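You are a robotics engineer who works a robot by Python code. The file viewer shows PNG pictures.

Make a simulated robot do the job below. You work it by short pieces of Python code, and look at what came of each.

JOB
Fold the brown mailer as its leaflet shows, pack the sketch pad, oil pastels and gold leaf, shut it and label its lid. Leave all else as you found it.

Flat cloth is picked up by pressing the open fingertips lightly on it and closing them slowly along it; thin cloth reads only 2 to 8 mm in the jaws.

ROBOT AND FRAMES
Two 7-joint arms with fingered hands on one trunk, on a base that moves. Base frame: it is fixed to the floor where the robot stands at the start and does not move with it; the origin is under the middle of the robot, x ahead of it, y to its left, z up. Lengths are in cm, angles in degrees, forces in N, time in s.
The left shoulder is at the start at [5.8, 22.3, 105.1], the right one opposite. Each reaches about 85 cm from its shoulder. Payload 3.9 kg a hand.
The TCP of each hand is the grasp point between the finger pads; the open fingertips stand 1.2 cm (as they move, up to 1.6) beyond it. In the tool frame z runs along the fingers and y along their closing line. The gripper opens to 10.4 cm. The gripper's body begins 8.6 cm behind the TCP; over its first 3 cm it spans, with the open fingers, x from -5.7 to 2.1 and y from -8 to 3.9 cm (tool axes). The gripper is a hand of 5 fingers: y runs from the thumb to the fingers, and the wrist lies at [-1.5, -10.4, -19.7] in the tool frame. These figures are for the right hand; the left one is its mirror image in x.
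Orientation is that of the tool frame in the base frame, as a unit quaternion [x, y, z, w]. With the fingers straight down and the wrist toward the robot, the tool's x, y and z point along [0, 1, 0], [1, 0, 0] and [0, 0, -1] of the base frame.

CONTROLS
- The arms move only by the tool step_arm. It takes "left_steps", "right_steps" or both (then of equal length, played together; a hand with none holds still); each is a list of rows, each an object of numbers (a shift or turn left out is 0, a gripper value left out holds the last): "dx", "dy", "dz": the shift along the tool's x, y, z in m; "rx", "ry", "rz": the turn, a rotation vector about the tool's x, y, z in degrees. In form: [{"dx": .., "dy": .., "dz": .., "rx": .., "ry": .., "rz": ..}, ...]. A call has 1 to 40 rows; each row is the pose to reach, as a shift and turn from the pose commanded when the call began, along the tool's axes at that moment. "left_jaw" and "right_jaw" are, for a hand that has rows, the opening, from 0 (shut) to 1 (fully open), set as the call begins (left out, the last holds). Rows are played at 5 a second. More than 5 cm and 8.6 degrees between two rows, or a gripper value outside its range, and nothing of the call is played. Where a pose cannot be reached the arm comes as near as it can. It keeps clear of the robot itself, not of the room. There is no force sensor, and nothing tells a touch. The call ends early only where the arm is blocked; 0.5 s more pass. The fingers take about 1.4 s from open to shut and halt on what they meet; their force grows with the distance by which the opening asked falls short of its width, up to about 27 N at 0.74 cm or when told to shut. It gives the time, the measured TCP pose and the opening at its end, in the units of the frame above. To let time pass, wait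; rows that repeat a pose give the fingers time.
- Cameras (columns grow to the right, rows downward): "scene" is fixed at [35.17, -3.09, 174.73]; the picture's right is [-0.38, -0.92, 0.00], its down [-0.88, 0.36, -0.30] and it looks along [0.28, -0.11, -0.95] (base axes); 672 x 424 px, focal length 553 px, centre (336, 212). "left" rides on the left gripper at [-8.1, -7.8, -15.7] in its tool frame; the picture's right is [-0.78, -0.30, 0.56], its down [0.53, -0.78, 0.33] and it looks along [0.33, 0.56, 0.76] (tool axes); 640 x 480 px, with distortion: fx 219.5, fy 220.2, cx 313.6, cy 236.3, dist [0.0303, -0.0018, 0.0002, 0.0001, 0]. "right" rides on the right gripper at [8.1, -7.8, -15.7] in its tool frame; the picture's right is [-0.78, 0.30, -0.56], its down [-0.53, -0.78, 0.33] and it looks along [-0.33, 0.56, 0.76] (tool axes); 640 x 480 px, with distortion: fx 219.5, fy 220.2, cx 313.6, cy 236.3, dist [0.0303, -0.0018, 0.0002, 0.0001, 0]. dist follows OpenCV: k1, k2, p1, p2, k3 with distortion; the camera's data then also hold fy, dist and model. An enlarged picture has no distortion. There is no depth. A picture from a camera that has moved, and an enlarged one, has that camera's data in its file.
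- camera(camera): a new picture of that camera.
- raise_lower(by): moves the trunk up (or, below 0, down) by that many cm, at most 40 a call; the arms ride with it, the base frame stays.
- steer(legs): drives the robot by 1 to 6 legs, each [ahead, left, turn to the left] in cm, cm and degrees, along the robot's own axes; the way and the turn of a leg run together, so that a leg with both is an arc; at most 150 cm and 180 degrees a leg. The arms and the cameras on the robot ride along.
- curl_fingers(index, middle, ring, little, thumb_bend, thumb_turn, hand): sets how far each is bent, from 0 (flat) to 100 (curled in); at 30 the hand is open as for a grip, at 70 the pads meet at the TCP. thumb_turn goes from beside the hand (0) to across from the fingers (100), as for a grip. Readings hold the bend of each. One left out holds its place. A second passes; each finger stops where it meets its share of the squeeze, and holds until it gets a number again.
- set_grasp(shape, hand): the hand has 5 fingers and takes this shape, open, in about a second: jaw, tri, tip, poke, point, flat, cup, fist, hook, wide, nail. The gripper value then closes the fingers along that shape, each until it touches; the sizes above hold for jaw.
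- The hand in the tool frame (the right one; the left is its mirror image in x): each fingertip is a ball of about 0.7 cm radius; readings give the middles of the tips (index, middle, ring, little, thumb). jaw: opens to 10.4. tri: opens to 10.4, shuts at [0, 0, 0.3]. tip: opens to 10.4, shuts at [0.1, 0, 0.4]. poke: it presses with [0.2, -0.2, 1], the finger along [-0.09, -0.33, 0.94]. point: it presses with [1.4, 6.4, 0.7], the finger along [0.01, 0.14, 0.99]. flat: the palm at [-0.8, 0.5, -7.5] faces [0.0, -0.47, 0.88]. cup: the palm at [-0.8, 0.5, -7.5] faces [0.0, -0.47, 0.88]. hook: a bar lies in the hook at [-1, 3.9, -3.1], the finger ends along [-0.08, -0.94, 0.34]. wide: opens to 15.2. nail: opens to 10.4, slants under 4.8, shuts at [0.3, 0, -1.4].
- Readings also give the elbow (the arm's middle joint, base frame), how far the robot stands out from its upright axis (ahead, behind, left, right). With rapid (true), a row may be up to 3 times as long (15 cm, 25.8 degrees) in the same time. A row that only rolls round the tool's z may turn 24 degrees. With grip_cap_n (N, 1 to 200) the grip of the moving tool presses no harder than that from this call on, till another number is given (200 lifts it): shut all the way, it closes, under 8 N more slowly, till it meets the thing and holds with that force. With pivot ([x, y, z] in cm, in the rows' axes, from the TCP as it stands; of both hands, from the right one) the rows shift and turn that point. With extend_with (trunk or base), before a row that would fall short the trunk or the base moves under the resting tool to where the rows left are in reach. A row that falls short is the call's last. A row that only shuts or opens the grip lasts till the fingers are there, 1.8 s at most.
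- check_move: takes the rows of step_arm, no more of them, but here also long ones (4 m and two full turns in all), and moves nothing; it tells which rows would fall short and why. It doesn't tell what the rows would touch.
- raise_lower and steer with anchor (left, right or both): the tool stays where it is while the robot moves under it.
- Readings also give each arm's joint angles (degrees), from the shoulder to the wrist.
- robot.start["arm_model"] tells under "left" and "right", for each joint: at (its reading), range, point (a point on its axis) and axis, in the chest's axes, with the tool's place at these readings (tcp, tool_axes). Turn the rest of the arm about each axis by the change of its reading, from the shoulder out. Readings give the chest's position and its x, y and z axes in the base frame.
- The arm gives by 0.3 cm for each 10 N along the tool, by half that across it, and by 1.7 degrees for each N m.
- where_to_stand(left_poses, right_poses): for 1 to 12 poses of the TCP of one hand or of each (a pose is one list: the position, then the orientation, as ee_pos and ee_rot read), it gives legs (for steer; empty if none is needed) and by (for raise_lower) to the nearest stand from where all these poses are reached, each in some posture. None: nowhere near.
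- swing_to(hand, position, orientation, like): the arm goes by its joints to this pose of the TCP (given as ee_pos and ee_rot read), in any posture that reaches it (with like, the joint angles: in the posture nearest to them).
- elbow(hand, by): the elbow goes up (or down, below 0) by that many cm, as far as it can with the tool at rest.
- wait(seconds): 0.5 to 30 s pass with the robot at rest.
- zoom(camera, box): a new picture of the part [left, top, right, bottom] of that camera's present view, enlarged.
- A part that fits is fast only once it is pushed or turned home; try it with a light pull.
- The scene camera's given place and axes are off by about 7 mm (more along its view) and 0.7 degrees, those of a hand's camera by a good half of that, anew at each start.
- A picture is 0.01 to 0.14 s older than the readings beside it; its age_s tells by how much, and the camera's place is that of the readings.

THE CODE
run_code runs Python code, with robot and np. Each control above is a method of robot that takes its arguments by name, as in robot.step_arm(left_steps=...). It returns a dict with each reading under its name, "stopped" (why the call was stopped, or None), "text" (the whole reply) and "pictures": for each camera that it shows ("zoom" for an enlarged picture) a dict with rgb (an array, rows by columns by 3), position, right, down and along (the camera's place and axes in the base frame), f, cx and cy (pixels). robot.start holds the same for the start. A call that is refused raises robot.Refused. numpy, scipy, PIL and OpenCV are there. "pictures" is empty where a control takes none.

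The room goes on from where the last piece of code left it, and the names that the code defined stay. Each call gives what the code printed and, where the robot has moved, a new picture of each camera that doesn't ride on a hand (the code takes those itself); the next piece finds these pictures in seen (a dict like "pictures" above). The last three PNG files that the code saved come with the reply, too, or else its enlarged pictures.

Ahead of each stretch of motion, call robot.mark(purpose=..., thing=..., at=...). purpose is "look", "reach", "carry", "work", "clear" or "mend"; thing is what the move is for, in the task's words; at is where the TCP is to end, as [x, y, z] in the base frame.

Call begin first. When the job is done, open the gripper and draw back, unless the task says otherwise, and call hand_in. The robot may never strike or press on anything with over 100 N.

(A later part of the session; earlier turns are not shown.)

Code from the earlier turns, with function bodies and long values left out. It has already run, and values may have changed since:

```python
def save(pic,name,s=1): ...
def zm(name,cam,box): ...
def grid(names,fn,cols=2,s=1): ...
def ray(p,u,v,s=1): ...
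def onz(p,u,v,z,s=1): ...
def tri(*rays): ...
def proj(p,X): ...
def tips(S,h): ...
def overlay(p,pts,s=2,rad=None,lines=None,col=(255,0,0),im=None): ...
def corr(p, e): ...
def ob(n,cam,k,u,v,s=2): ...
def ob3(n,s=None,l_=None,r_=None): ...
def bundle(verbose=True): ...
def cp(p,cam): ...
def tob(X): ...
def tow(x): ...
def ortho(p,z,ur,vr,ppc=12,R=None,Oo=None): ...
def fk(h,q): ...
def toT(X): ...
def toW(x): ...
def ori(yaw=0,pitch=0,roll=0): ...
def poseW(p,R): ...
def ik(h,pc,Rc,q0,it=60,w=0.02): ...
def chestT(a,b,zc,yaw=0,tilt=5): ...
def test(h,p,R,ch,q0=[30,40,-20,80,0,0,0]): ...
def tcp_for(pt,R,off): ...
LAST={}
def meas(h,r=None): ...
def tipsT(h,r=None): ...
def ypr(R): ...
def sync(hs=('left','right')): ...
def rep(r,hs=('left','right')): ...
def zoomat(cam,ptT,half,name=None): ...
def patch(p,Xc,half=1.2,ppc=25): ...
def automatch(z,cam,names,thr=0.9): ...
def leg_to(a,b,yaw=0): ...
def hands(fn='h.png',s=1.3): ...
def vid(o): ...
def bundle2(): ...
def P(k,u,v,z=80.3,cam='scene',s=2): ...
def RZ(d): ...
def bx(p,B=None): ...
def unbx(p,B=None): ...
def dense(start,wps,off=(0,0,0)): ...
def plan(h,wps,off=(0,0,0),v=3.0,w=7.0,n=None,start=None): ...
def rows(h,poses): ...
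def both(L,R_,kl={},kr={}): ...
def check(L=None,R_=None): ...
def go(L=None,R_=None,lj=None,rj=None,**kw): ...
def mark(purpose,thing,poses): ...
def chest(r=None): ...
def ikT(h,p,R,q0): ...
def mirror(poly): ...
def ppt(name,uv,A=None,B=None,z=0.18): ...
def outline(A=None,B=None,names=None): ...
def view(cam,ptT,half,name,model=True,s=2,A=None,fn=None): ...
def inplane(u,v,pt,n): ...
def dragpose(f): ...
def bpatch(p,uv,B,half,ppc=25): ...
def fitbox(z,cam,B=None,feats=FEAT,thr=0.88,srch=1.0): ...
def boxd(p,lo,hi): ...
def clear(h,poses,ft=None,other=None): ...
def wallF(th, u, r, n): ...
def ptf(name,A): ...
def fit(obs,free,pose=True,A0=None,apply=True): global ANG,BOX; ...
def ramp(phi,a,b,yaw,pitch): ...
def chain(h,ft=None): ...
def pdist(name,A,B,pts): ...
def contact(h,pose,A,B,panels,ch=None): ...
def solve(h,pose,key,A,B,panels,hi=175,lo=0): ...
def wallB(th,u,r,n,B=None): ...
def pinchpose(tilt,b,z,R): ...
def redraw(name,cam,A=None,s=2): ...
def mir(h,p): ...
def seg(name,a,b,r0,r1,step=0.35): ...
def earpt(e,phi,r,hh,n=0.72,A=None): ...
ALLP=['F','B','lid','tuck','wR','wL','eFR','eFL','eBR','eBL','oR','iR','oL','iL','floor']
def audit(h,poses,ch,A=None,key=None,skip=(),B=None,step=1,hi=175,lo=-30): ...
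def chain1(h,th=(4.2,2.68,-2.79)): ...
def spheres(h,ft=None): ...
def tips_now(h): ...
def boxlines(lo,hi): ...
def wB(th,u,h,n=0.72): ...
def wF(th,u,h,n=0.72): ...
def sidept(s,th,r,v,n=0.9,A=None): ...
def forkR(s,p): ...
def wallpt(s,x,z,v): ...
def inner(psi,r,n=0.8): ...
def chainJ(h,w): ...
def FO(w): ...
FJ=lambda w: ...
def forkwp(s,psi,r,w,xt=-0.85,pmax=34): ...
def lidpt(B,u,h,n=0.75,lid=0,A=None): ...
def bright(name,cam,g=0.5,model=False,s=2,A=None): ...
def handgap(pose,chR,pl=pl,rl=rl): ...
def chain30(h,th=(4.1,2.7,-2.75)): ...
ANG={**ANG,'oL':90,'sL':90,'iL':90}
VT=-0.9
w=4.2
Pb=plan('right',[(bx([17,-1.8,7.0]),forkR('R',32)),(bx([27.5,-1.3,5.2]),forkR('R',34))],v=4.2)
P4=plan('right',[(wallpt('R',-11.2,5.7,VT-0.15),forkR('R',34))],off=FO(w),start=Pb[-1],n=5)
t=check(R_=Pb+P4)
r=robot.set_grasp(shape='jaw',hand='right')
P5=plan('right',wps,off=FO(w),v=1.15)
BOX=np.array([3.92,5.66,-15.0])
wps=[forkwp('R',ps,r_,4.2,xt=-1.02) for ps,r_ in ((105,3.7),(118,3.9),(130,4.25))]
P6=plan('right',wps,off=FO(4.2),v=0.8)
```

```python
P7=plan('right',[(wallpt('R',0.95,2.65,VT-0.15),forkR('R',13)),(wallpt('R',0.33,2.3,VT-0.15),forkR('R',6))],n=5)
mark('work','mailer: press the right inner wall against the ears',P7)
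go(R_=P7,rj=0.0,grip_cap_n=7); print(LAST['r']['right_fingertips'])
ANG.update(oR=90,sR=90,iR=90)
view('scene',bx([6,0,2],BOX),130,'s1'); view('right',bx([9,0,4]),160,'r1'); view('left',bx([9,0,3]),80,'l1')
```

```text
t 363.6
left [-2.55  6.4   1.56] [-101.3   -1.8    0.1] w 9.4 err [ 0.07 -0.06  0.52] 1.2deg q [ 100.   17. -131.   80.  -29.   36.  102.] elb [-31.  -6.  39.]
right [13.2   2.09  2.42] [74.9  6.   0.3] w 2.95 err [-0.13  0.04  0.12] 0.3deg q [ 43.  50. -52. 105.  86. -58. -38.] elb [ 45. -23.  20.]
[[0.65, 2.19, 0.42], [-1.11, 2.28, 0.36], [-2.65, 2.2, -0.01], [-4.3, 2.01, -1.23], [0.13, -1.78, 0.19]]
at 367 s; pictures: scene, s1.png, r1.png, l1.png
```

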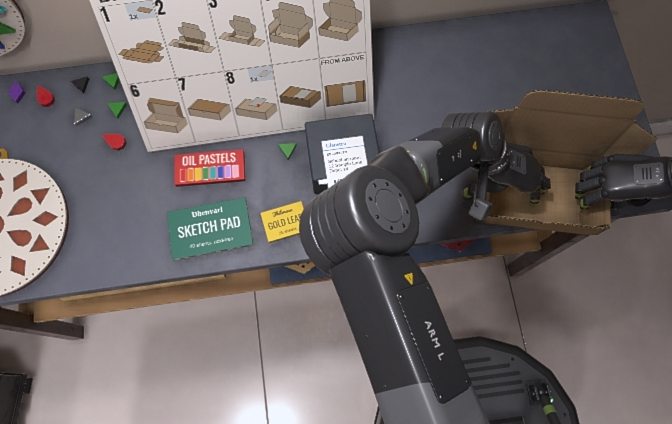

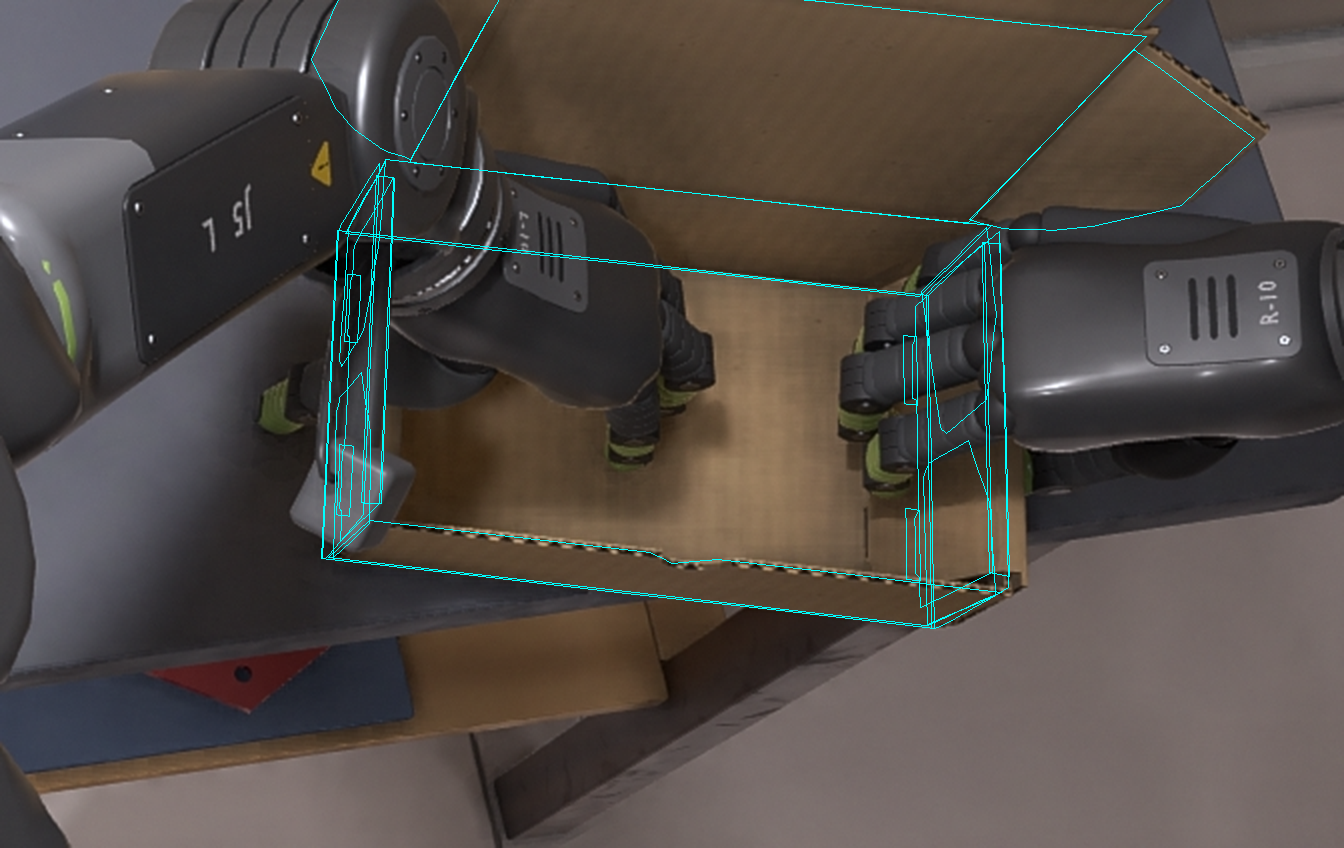

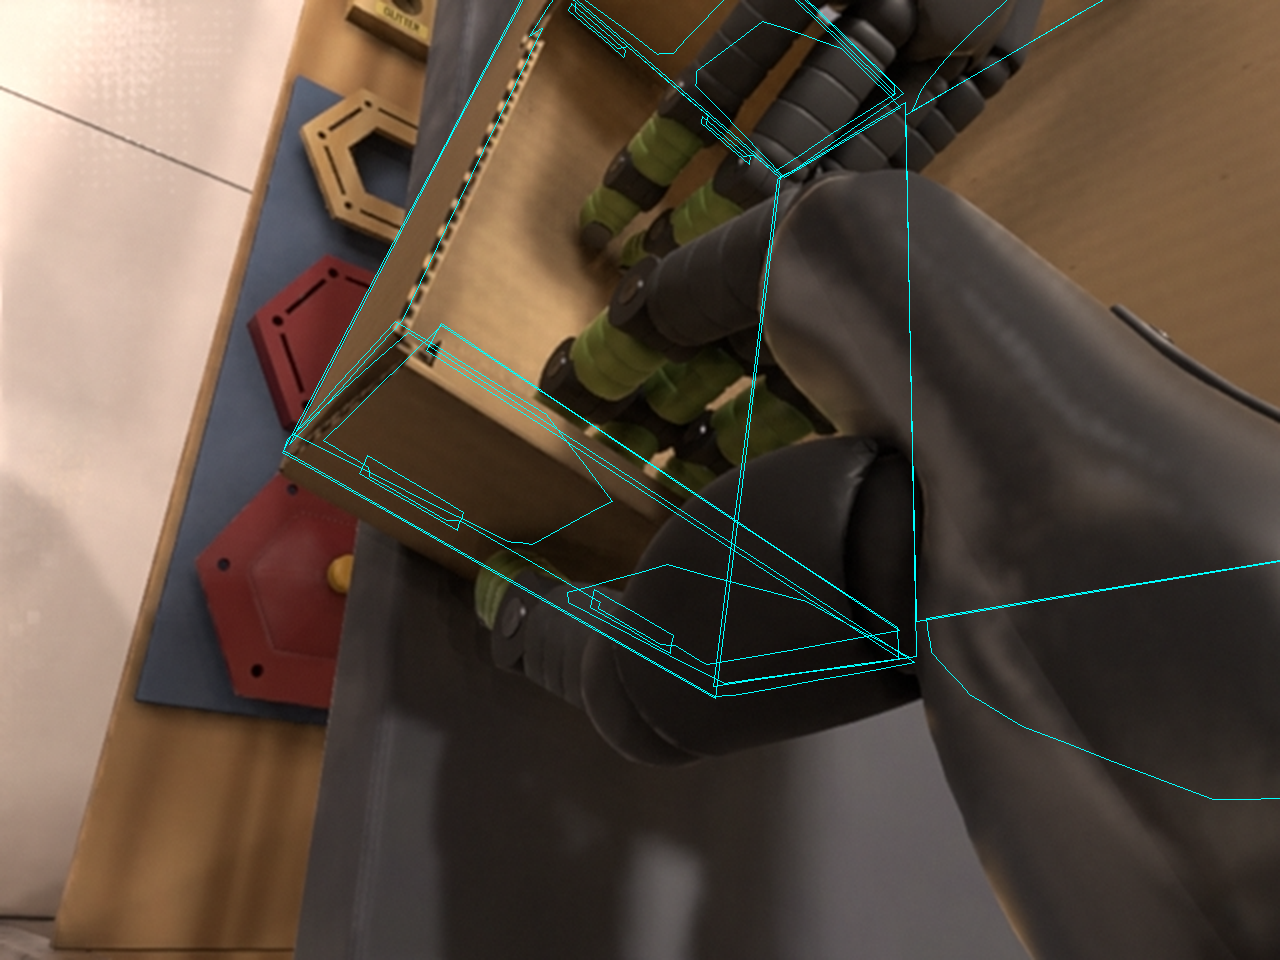

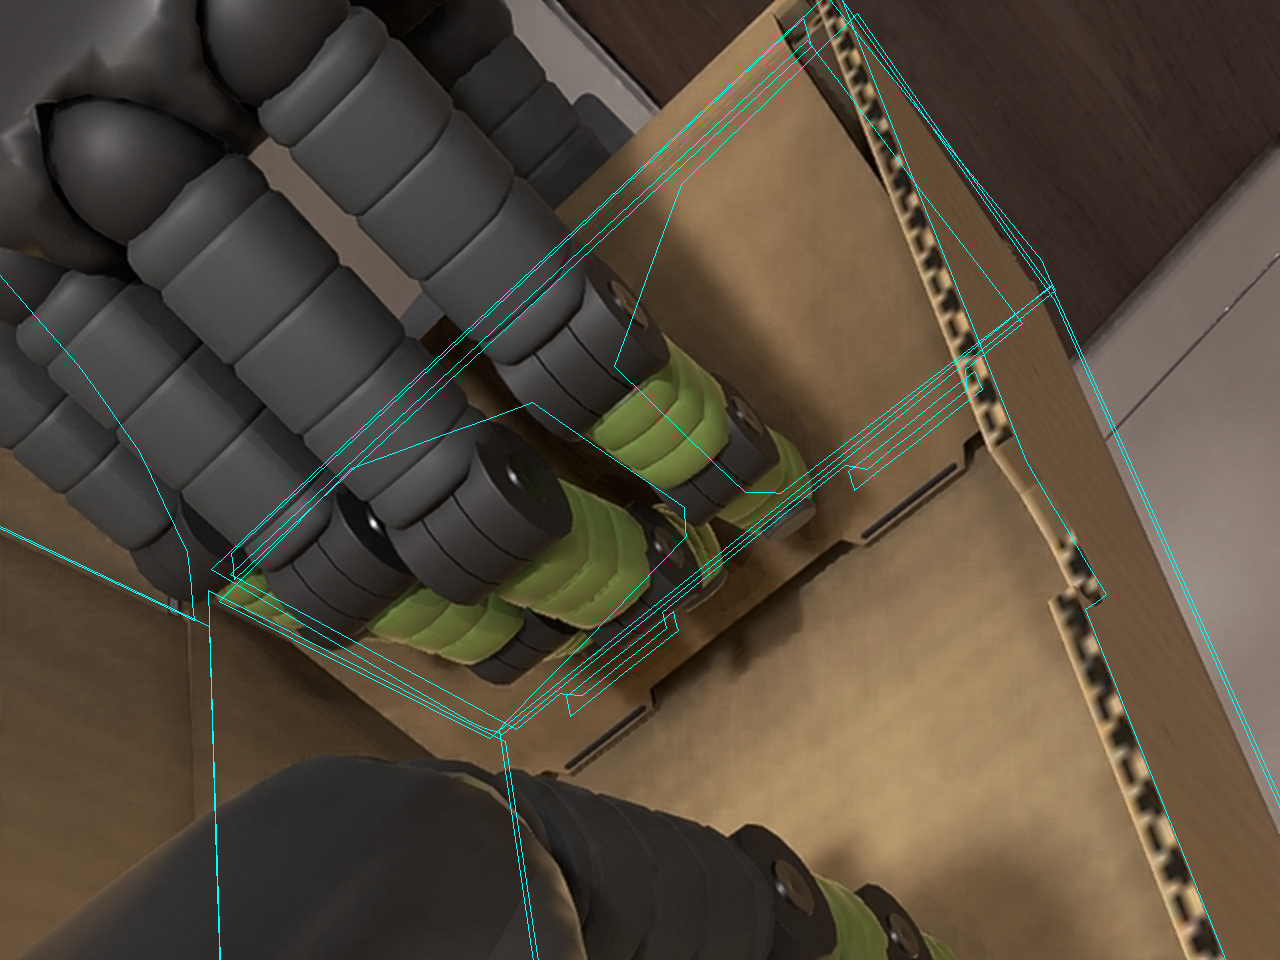

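```python
print(tips_now('right').round(2))
view('left',bx([10,-5,4]),45,'l1',model=False); view('right',bx([10,-5,4.5]),45,'r1',model=False); view('scene',bx([9,-3,3]),55,'s1',model=False)
```

```text
[[ 0.6   1.78  0.41]
 [-1.14  1.96  0.43]
 [-2.76  1.77  0.01]
 [-4.35  1.54 -1.23]
 [ 0.11 -1.5   0.16]]
at 373 s; pictures: scene, l1.png, r1.png, s1.png
```

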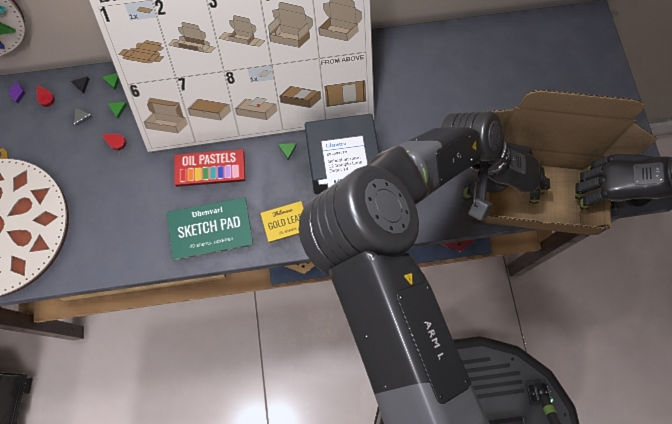

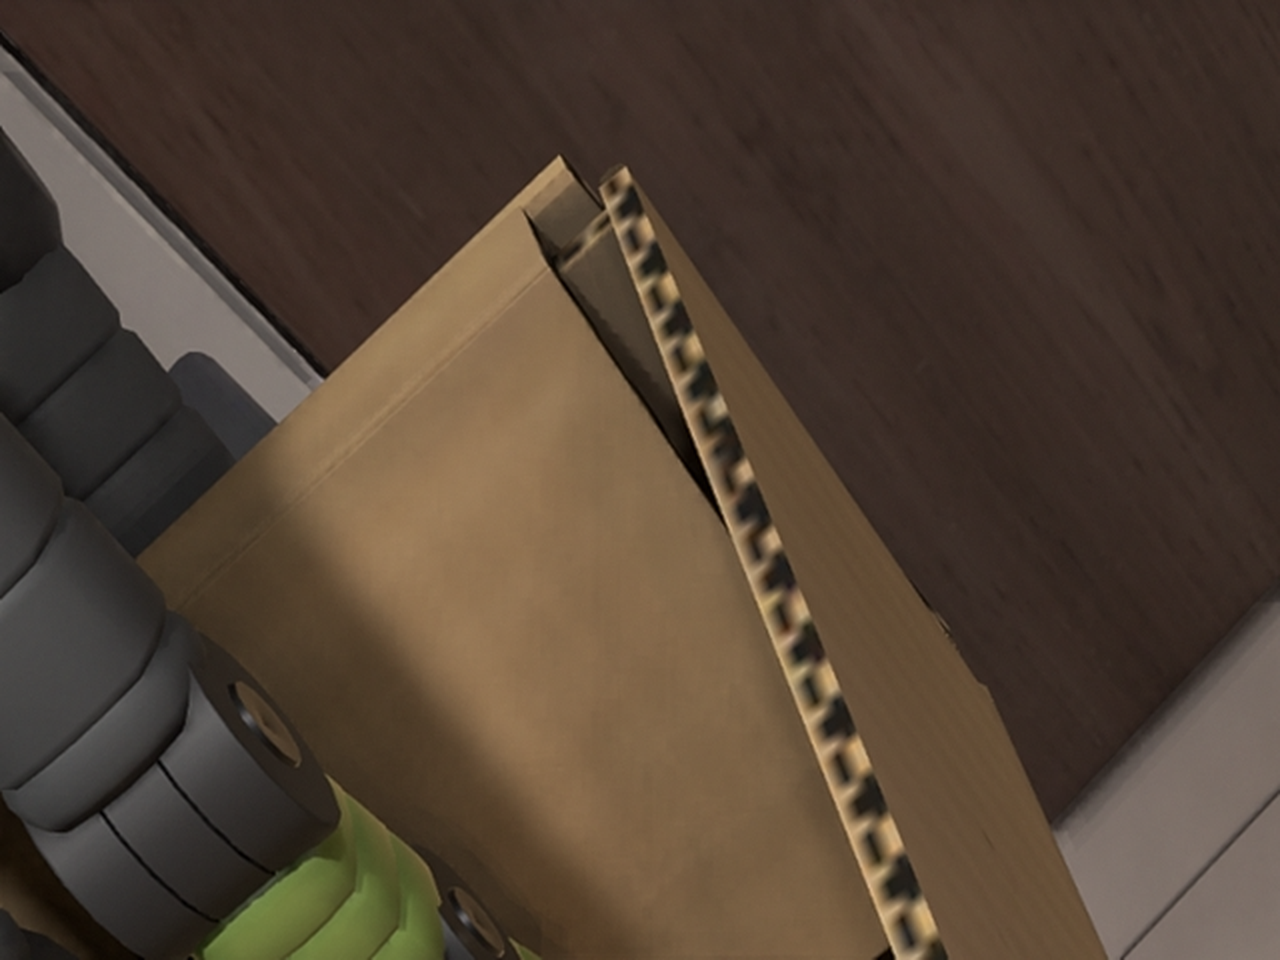

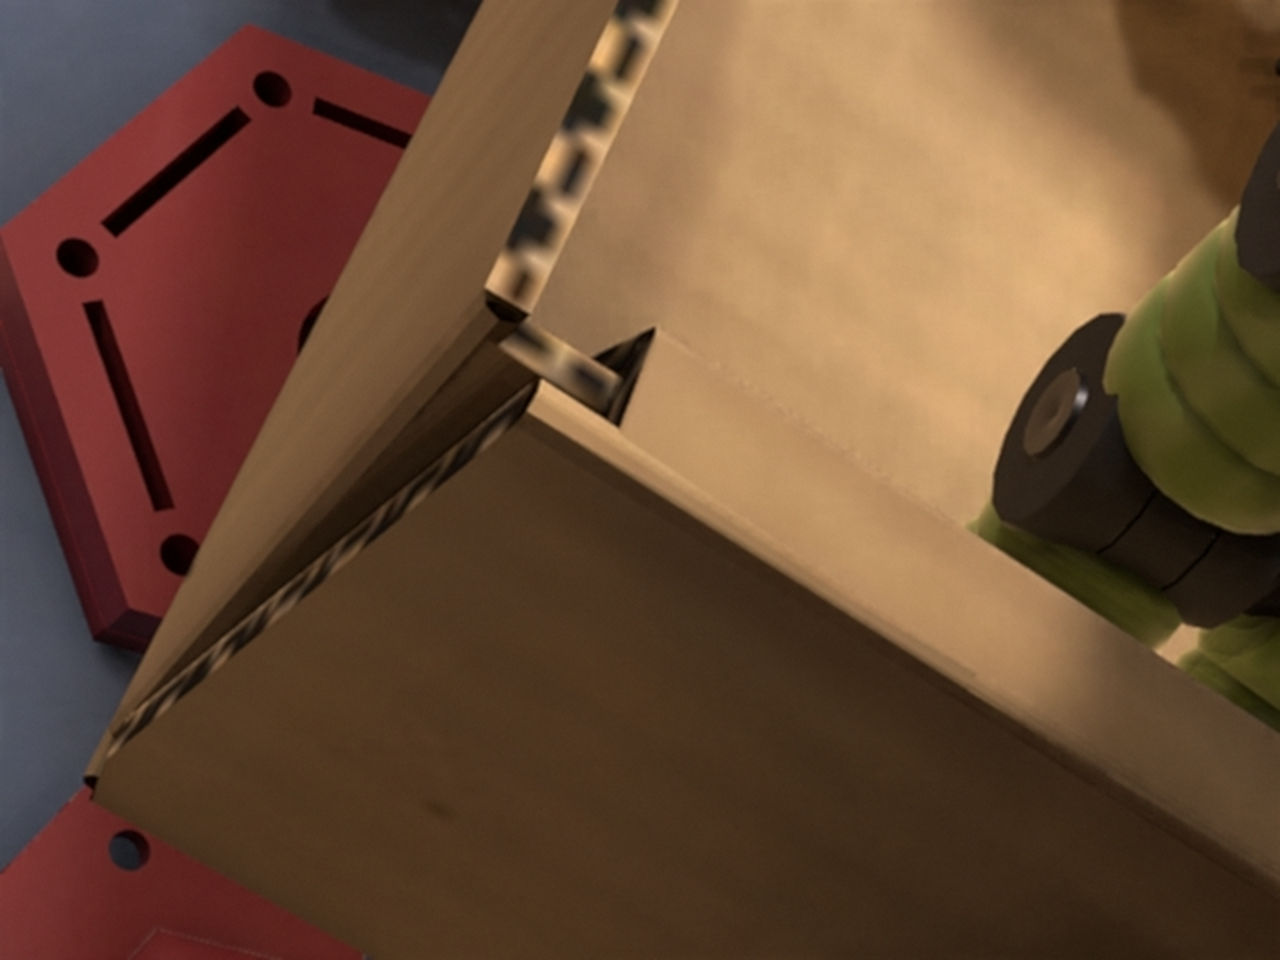

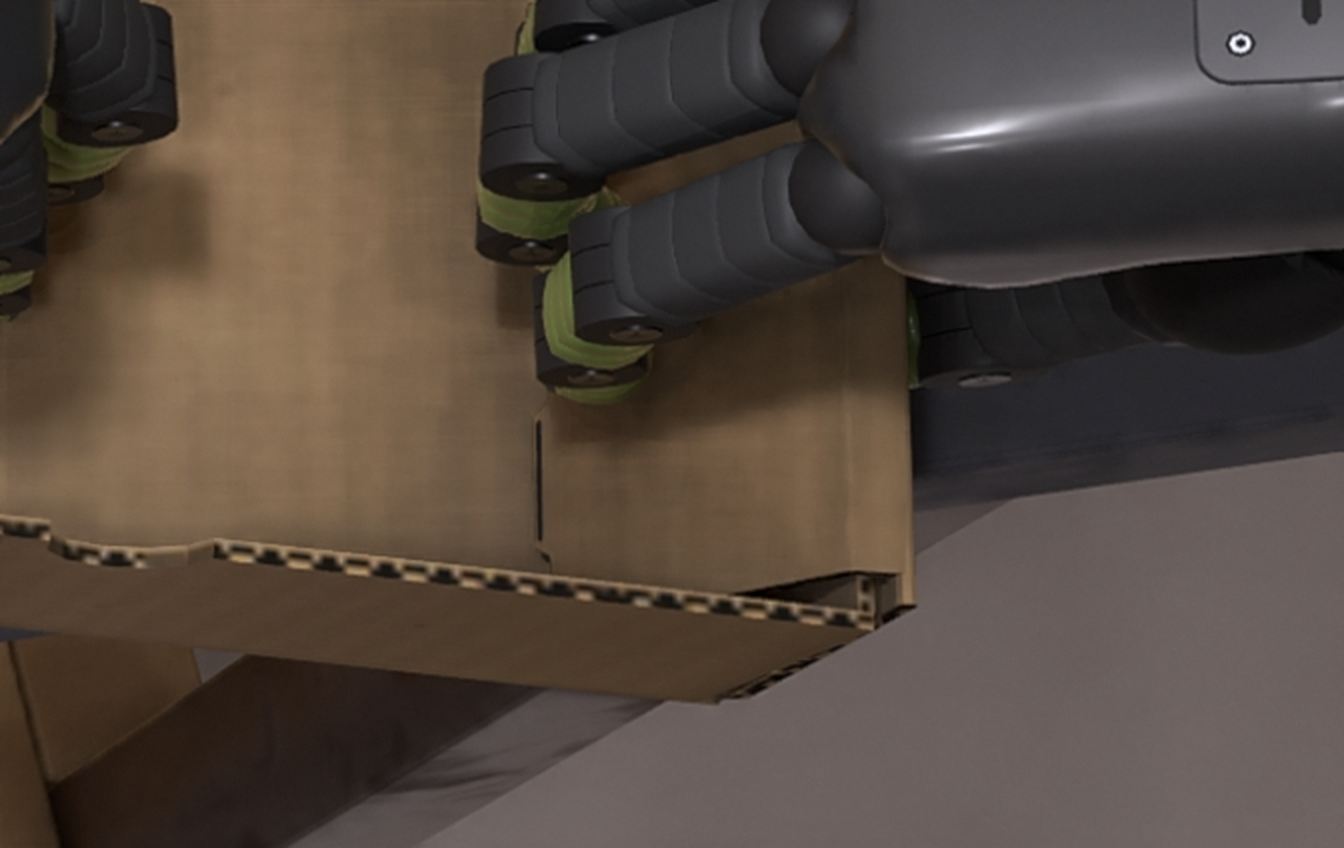

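```python
P8=plan('right',[(wallpt('R',0.2,2.0,VT-0.15),forkR('R',5))],n=3)
P8=P8+[P8[-1]]
go(R_=P8,rj=0.0,grip_cap_n=18); print(LAST['r']['right_fingertips'])
BOX=np.array([4.15,5.62,-15.0])
view('scene',bx([6,0,2],BOX),130,'s1'); view('right',bx([10,-4,4.5]),70,'r1',model=False); view('left',bx([9,-1,2.5]),60,'l1',model=False)
```

```text
t 375.8
left [-2.5   6.36  1.55] [-101.3   -1.8    0.2] w 9.4 err [ 0.12 -0.09  0.51] 1.2deg q [ 100.   17. -131.   80.  -29.   36.  102.] elb [-31.  -6.  39.]
right [13.32  2.    2.38] [75.1  5.6  0. ] w 1.9 err [-0.14 -0.02  0.38] 0.6deg q [ 43.  50. -53. 105.  85. -58. -38.] elb [ 45. -23.  20.]
[[0.63, 1.73, 0.4], [-1.1, 1.86, 0.44], [-2.76, 1.71, 0.02], [-4.34, 1.42, -1.23], [0.14, -1.35, 0.18]]
at 379 s; pictures: scene, s1.png, r1.png, l1.png
```

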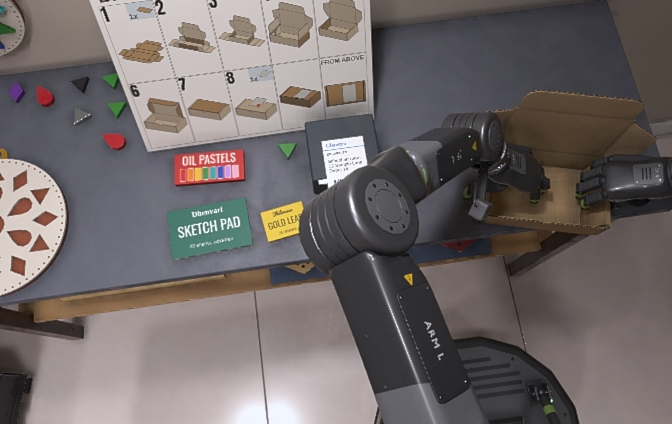

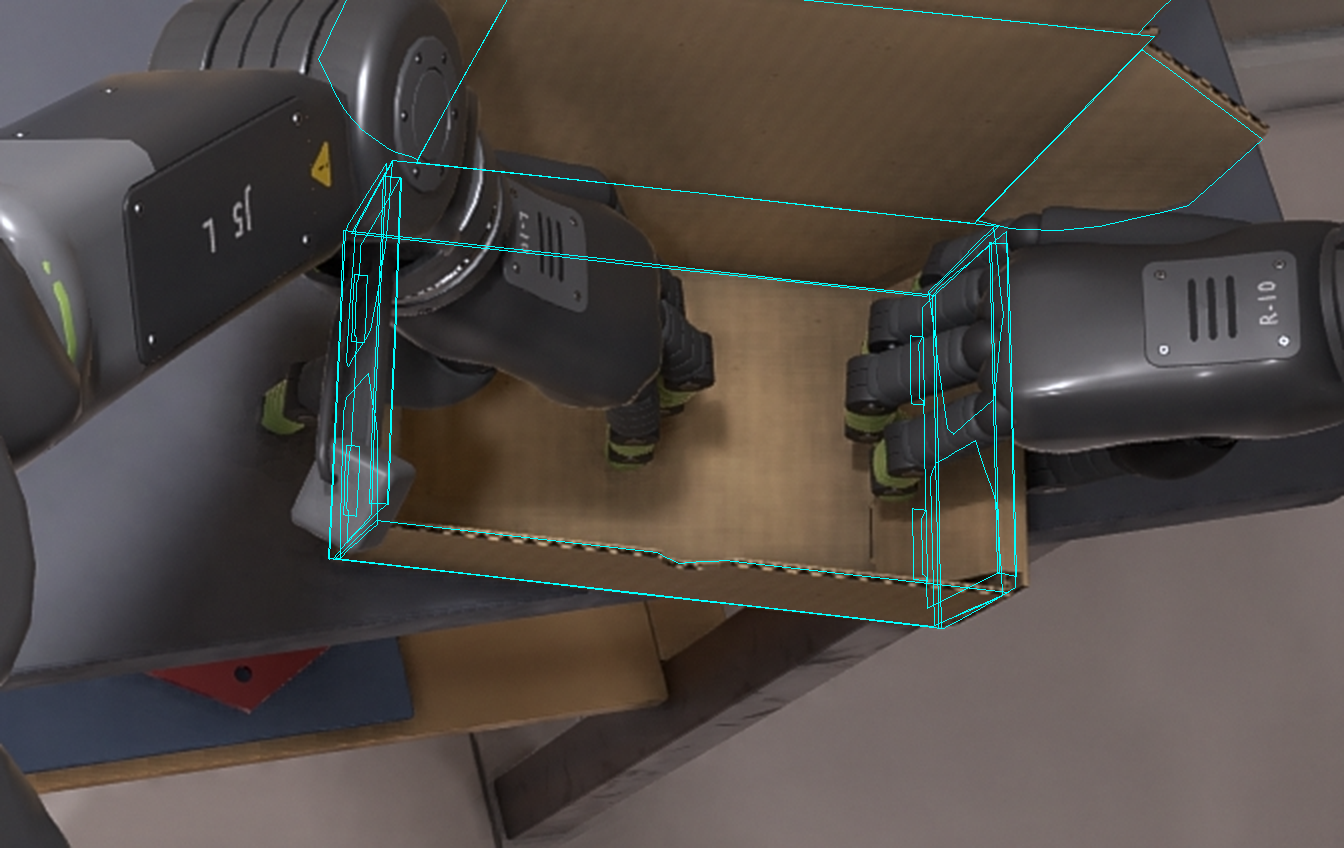

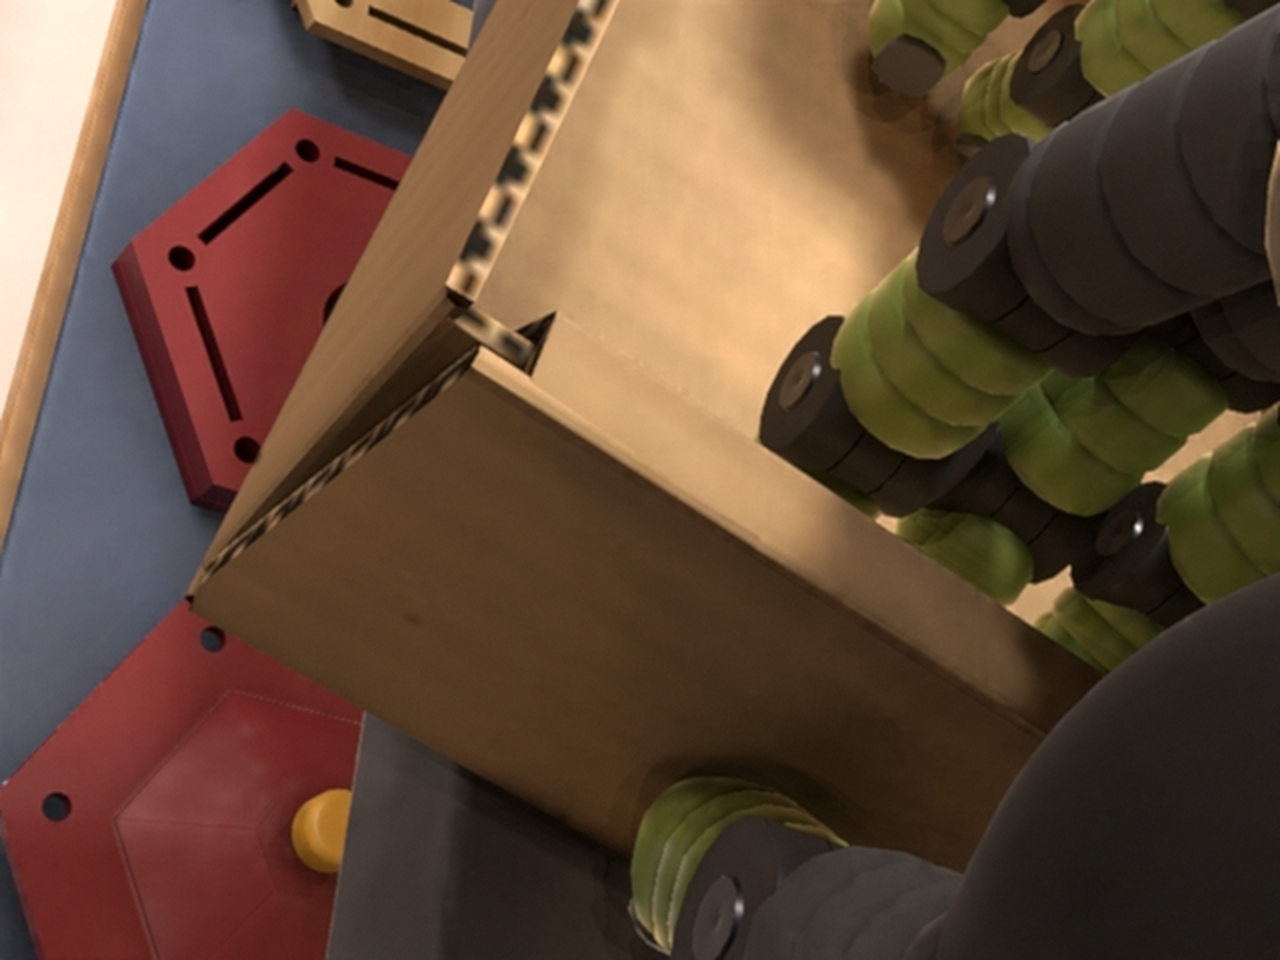

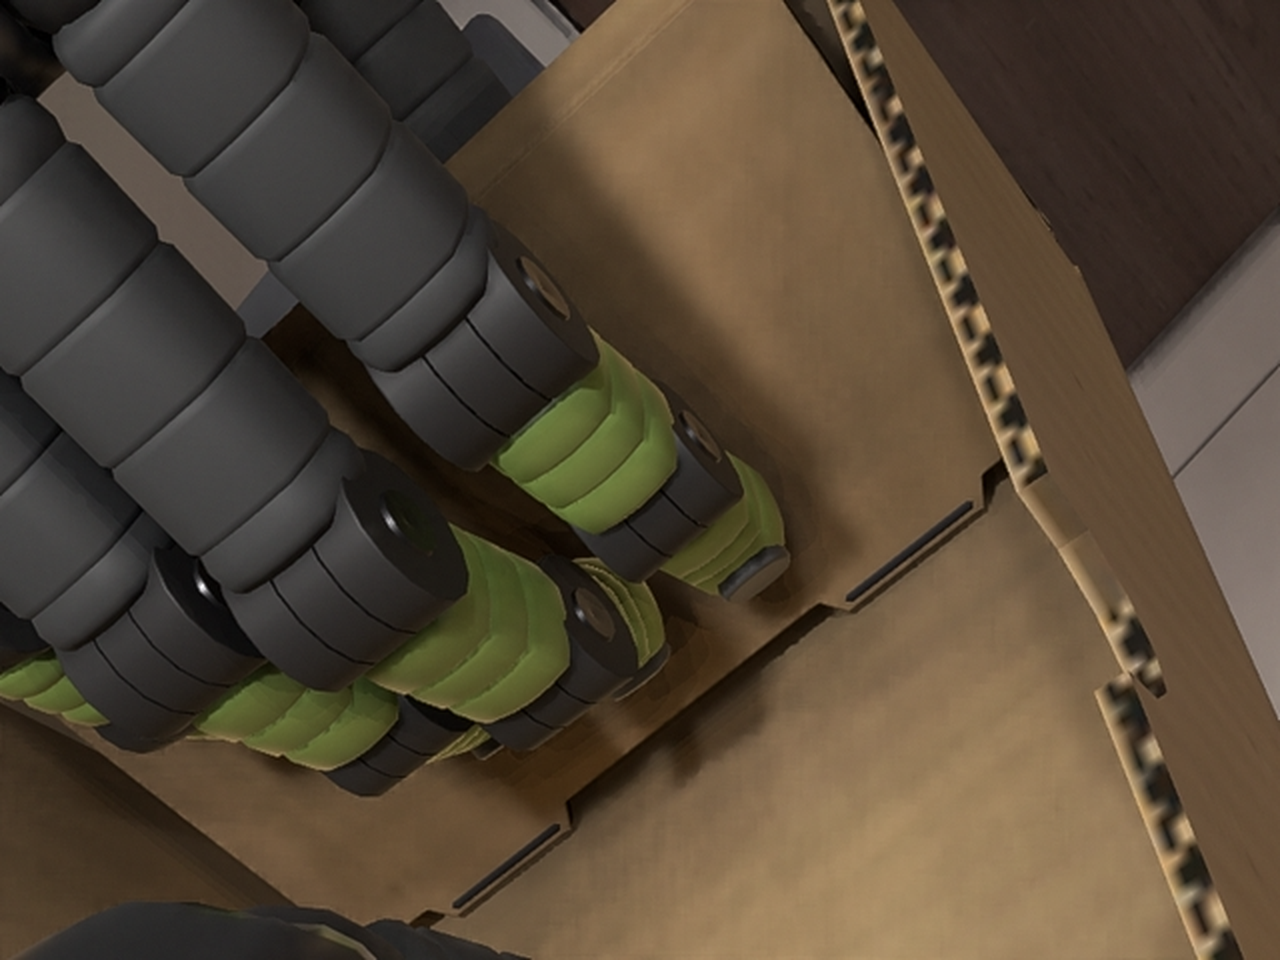

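```python
P8=plan('right',[(wallpt('R',0.5,2.85,VT-0.15),forkR('R',5))],n=4)
P8=P8+[P8[-1]]
go(R_=P8); print(LAST['r']['right_fingertips'])
view('scene',bx([6,0,2],BOX),130,'s1'); view('right',bx([10,-4,4.5]),70,'r1',model=False); view('left',bx([9,-1,2.5]),60,'l1',model=False)
```

```text
t 382.7
left [-2.39  6.27  1.65] [-101.4   -1.6    0.2] w 9.37 err [ 0.22 -0.18  0.61] 1.4deg q [ 100.   17. -131.   80.  -29.   36.  101.] elb [-31.  -6.  39.]
right [13.51  2.03  2.65] [74.9  5.2  0.2] w 1.71 err [ 0.1  -0.02 -0.2 ] 0.3deg q [ 44.  50. -52. 105.  85. -59. -37.] elb [ 45. -23.  20.]
[[0.61, 1.4, 0.33], [-1.15, 1.58, 0.3], [-2.74, 1.51, -0.03], [-4.35, 1.3, -1.2], [0.1, -1.02, 0.15]]
at 386 s; pictures: scene, s1.png, r1.png, l1.png
```

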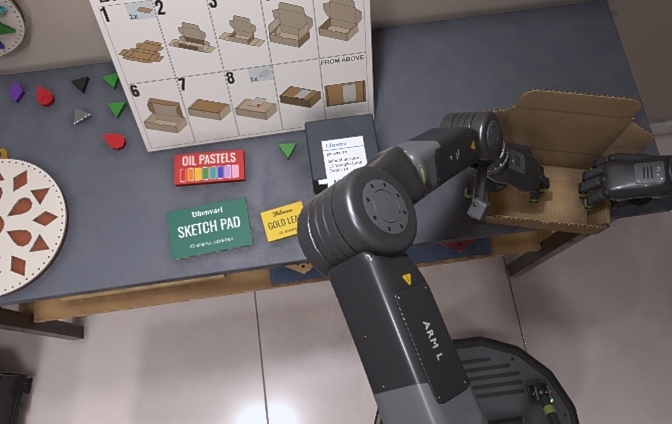

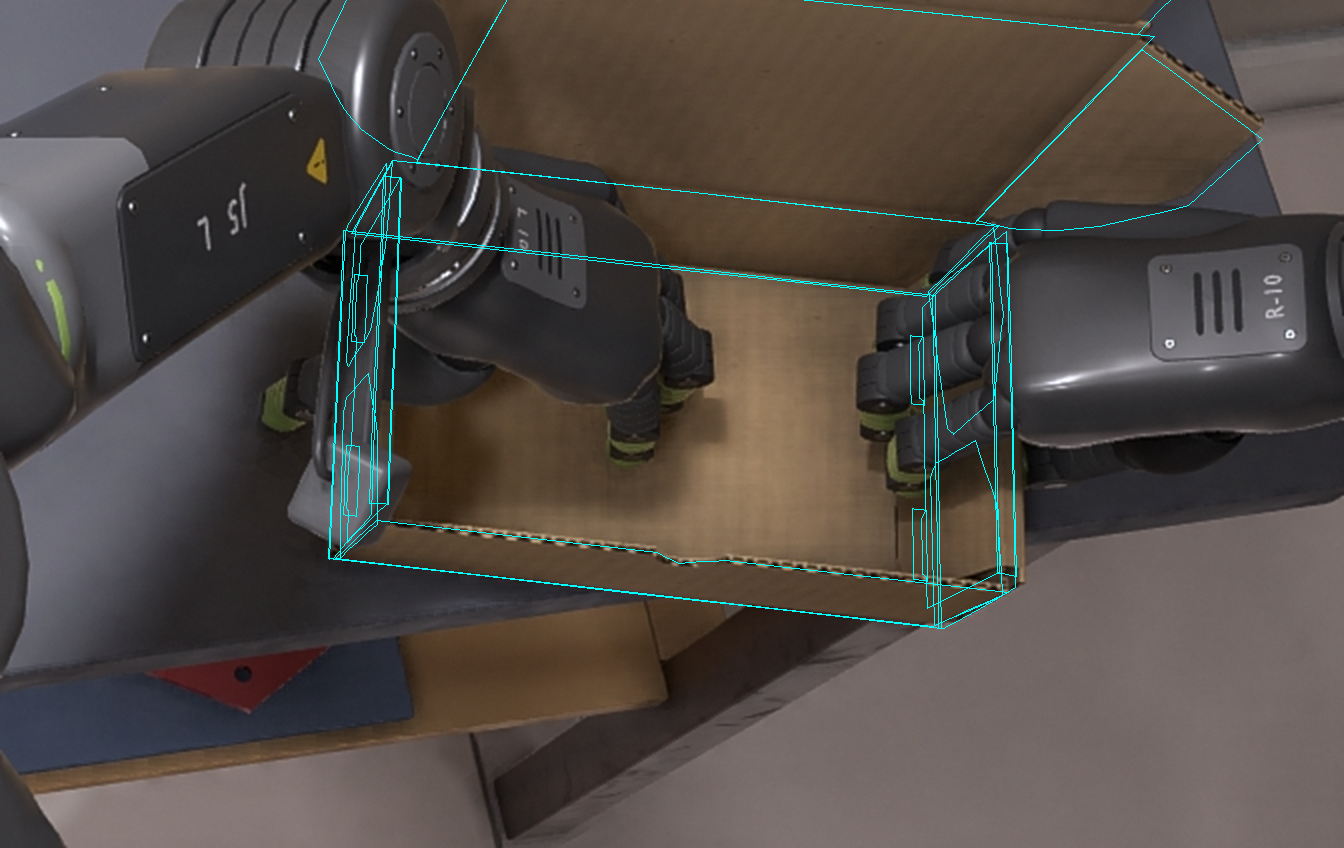

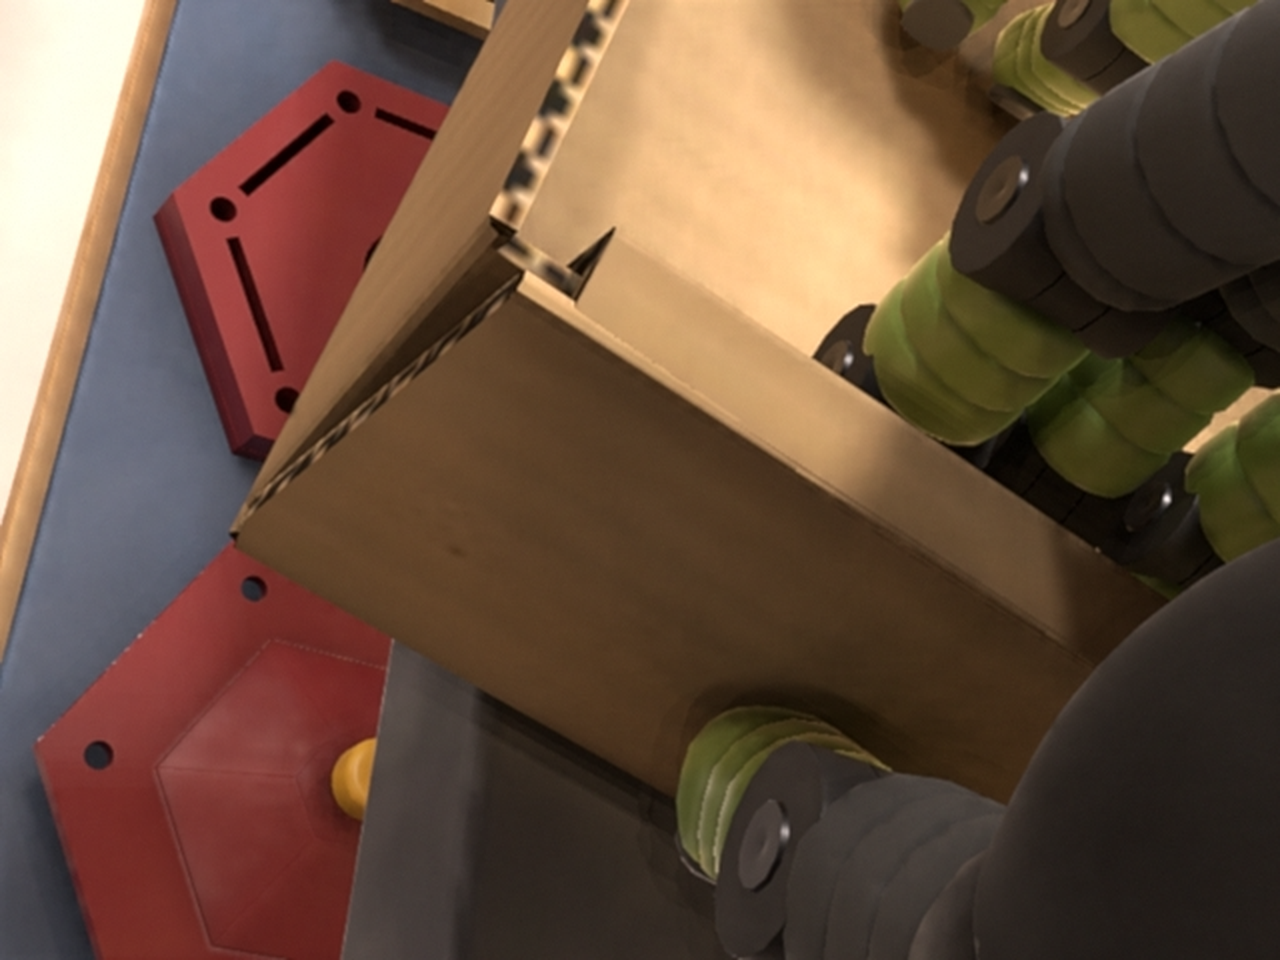

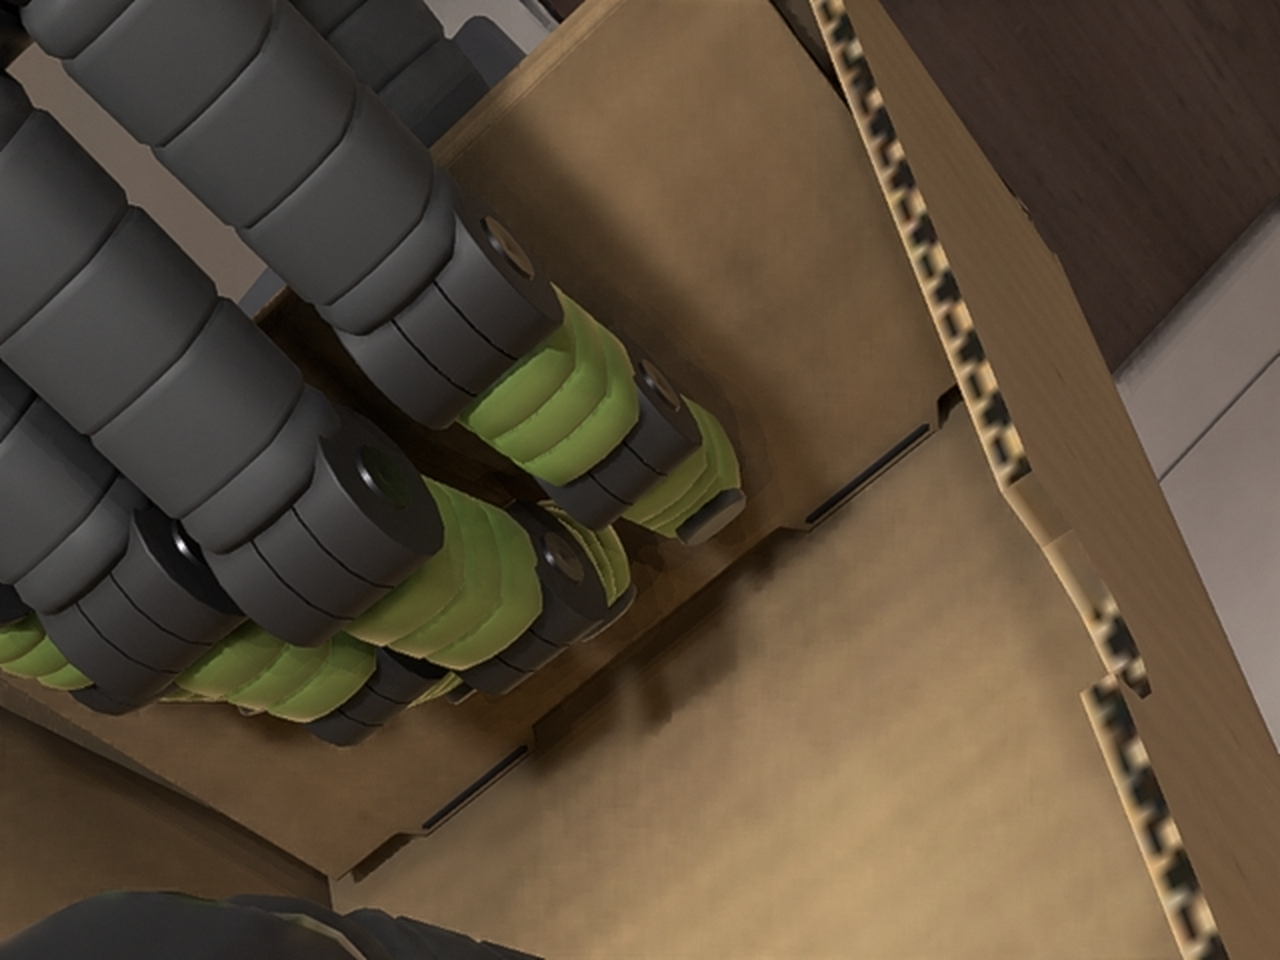

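```python
BOX=np.array([4.1,5.62,-14.8])
P8=plan('right',[(wallpt('R',0.7,3.2,VT-0.15),forkR('R',4))],n=3)
P8=P8+[P8[-1]]
go(R_=P8,rj=0.0,grip_cap_n=24); print(LAST['r']['right_fingertips'])
view('scene',bx([6,0,2],BOX),130,'s1'); view('right',bx([10,-4,4.5]),70,'r1',model=False); view('left',bx([9,-1,2.5]),60,'l1',model=False)
```

```text
t 389.7
left [-2.65  6.45  1.85] [-101.4   -1.4    0.4] w 9.11 err [-0.04 -0.    0.81] 1.7deg q [ 100.   17. -131.   80.  -29.   36.  101.] elb [-32.  -6.  39.]
right [13.41  2.03  2.94] [75.5  3.6  0.3] w 0.76 err [ 0.24 -0.11 -0.26] 0.6deg q [ 45.  49. -53. 105.  84. -61. -36.] elb [ 45. -22.  20.]
[[0.69, 0.98, 0.42], [-1.12, 1.09, 0.28], [-2.75, 1.05, -0.06], [-4.29, 1.06, -1.17], [0.09, -0.87, 0.19]]
at 393 s; pictures: scene, s1.png, r1.png, l1.png
```

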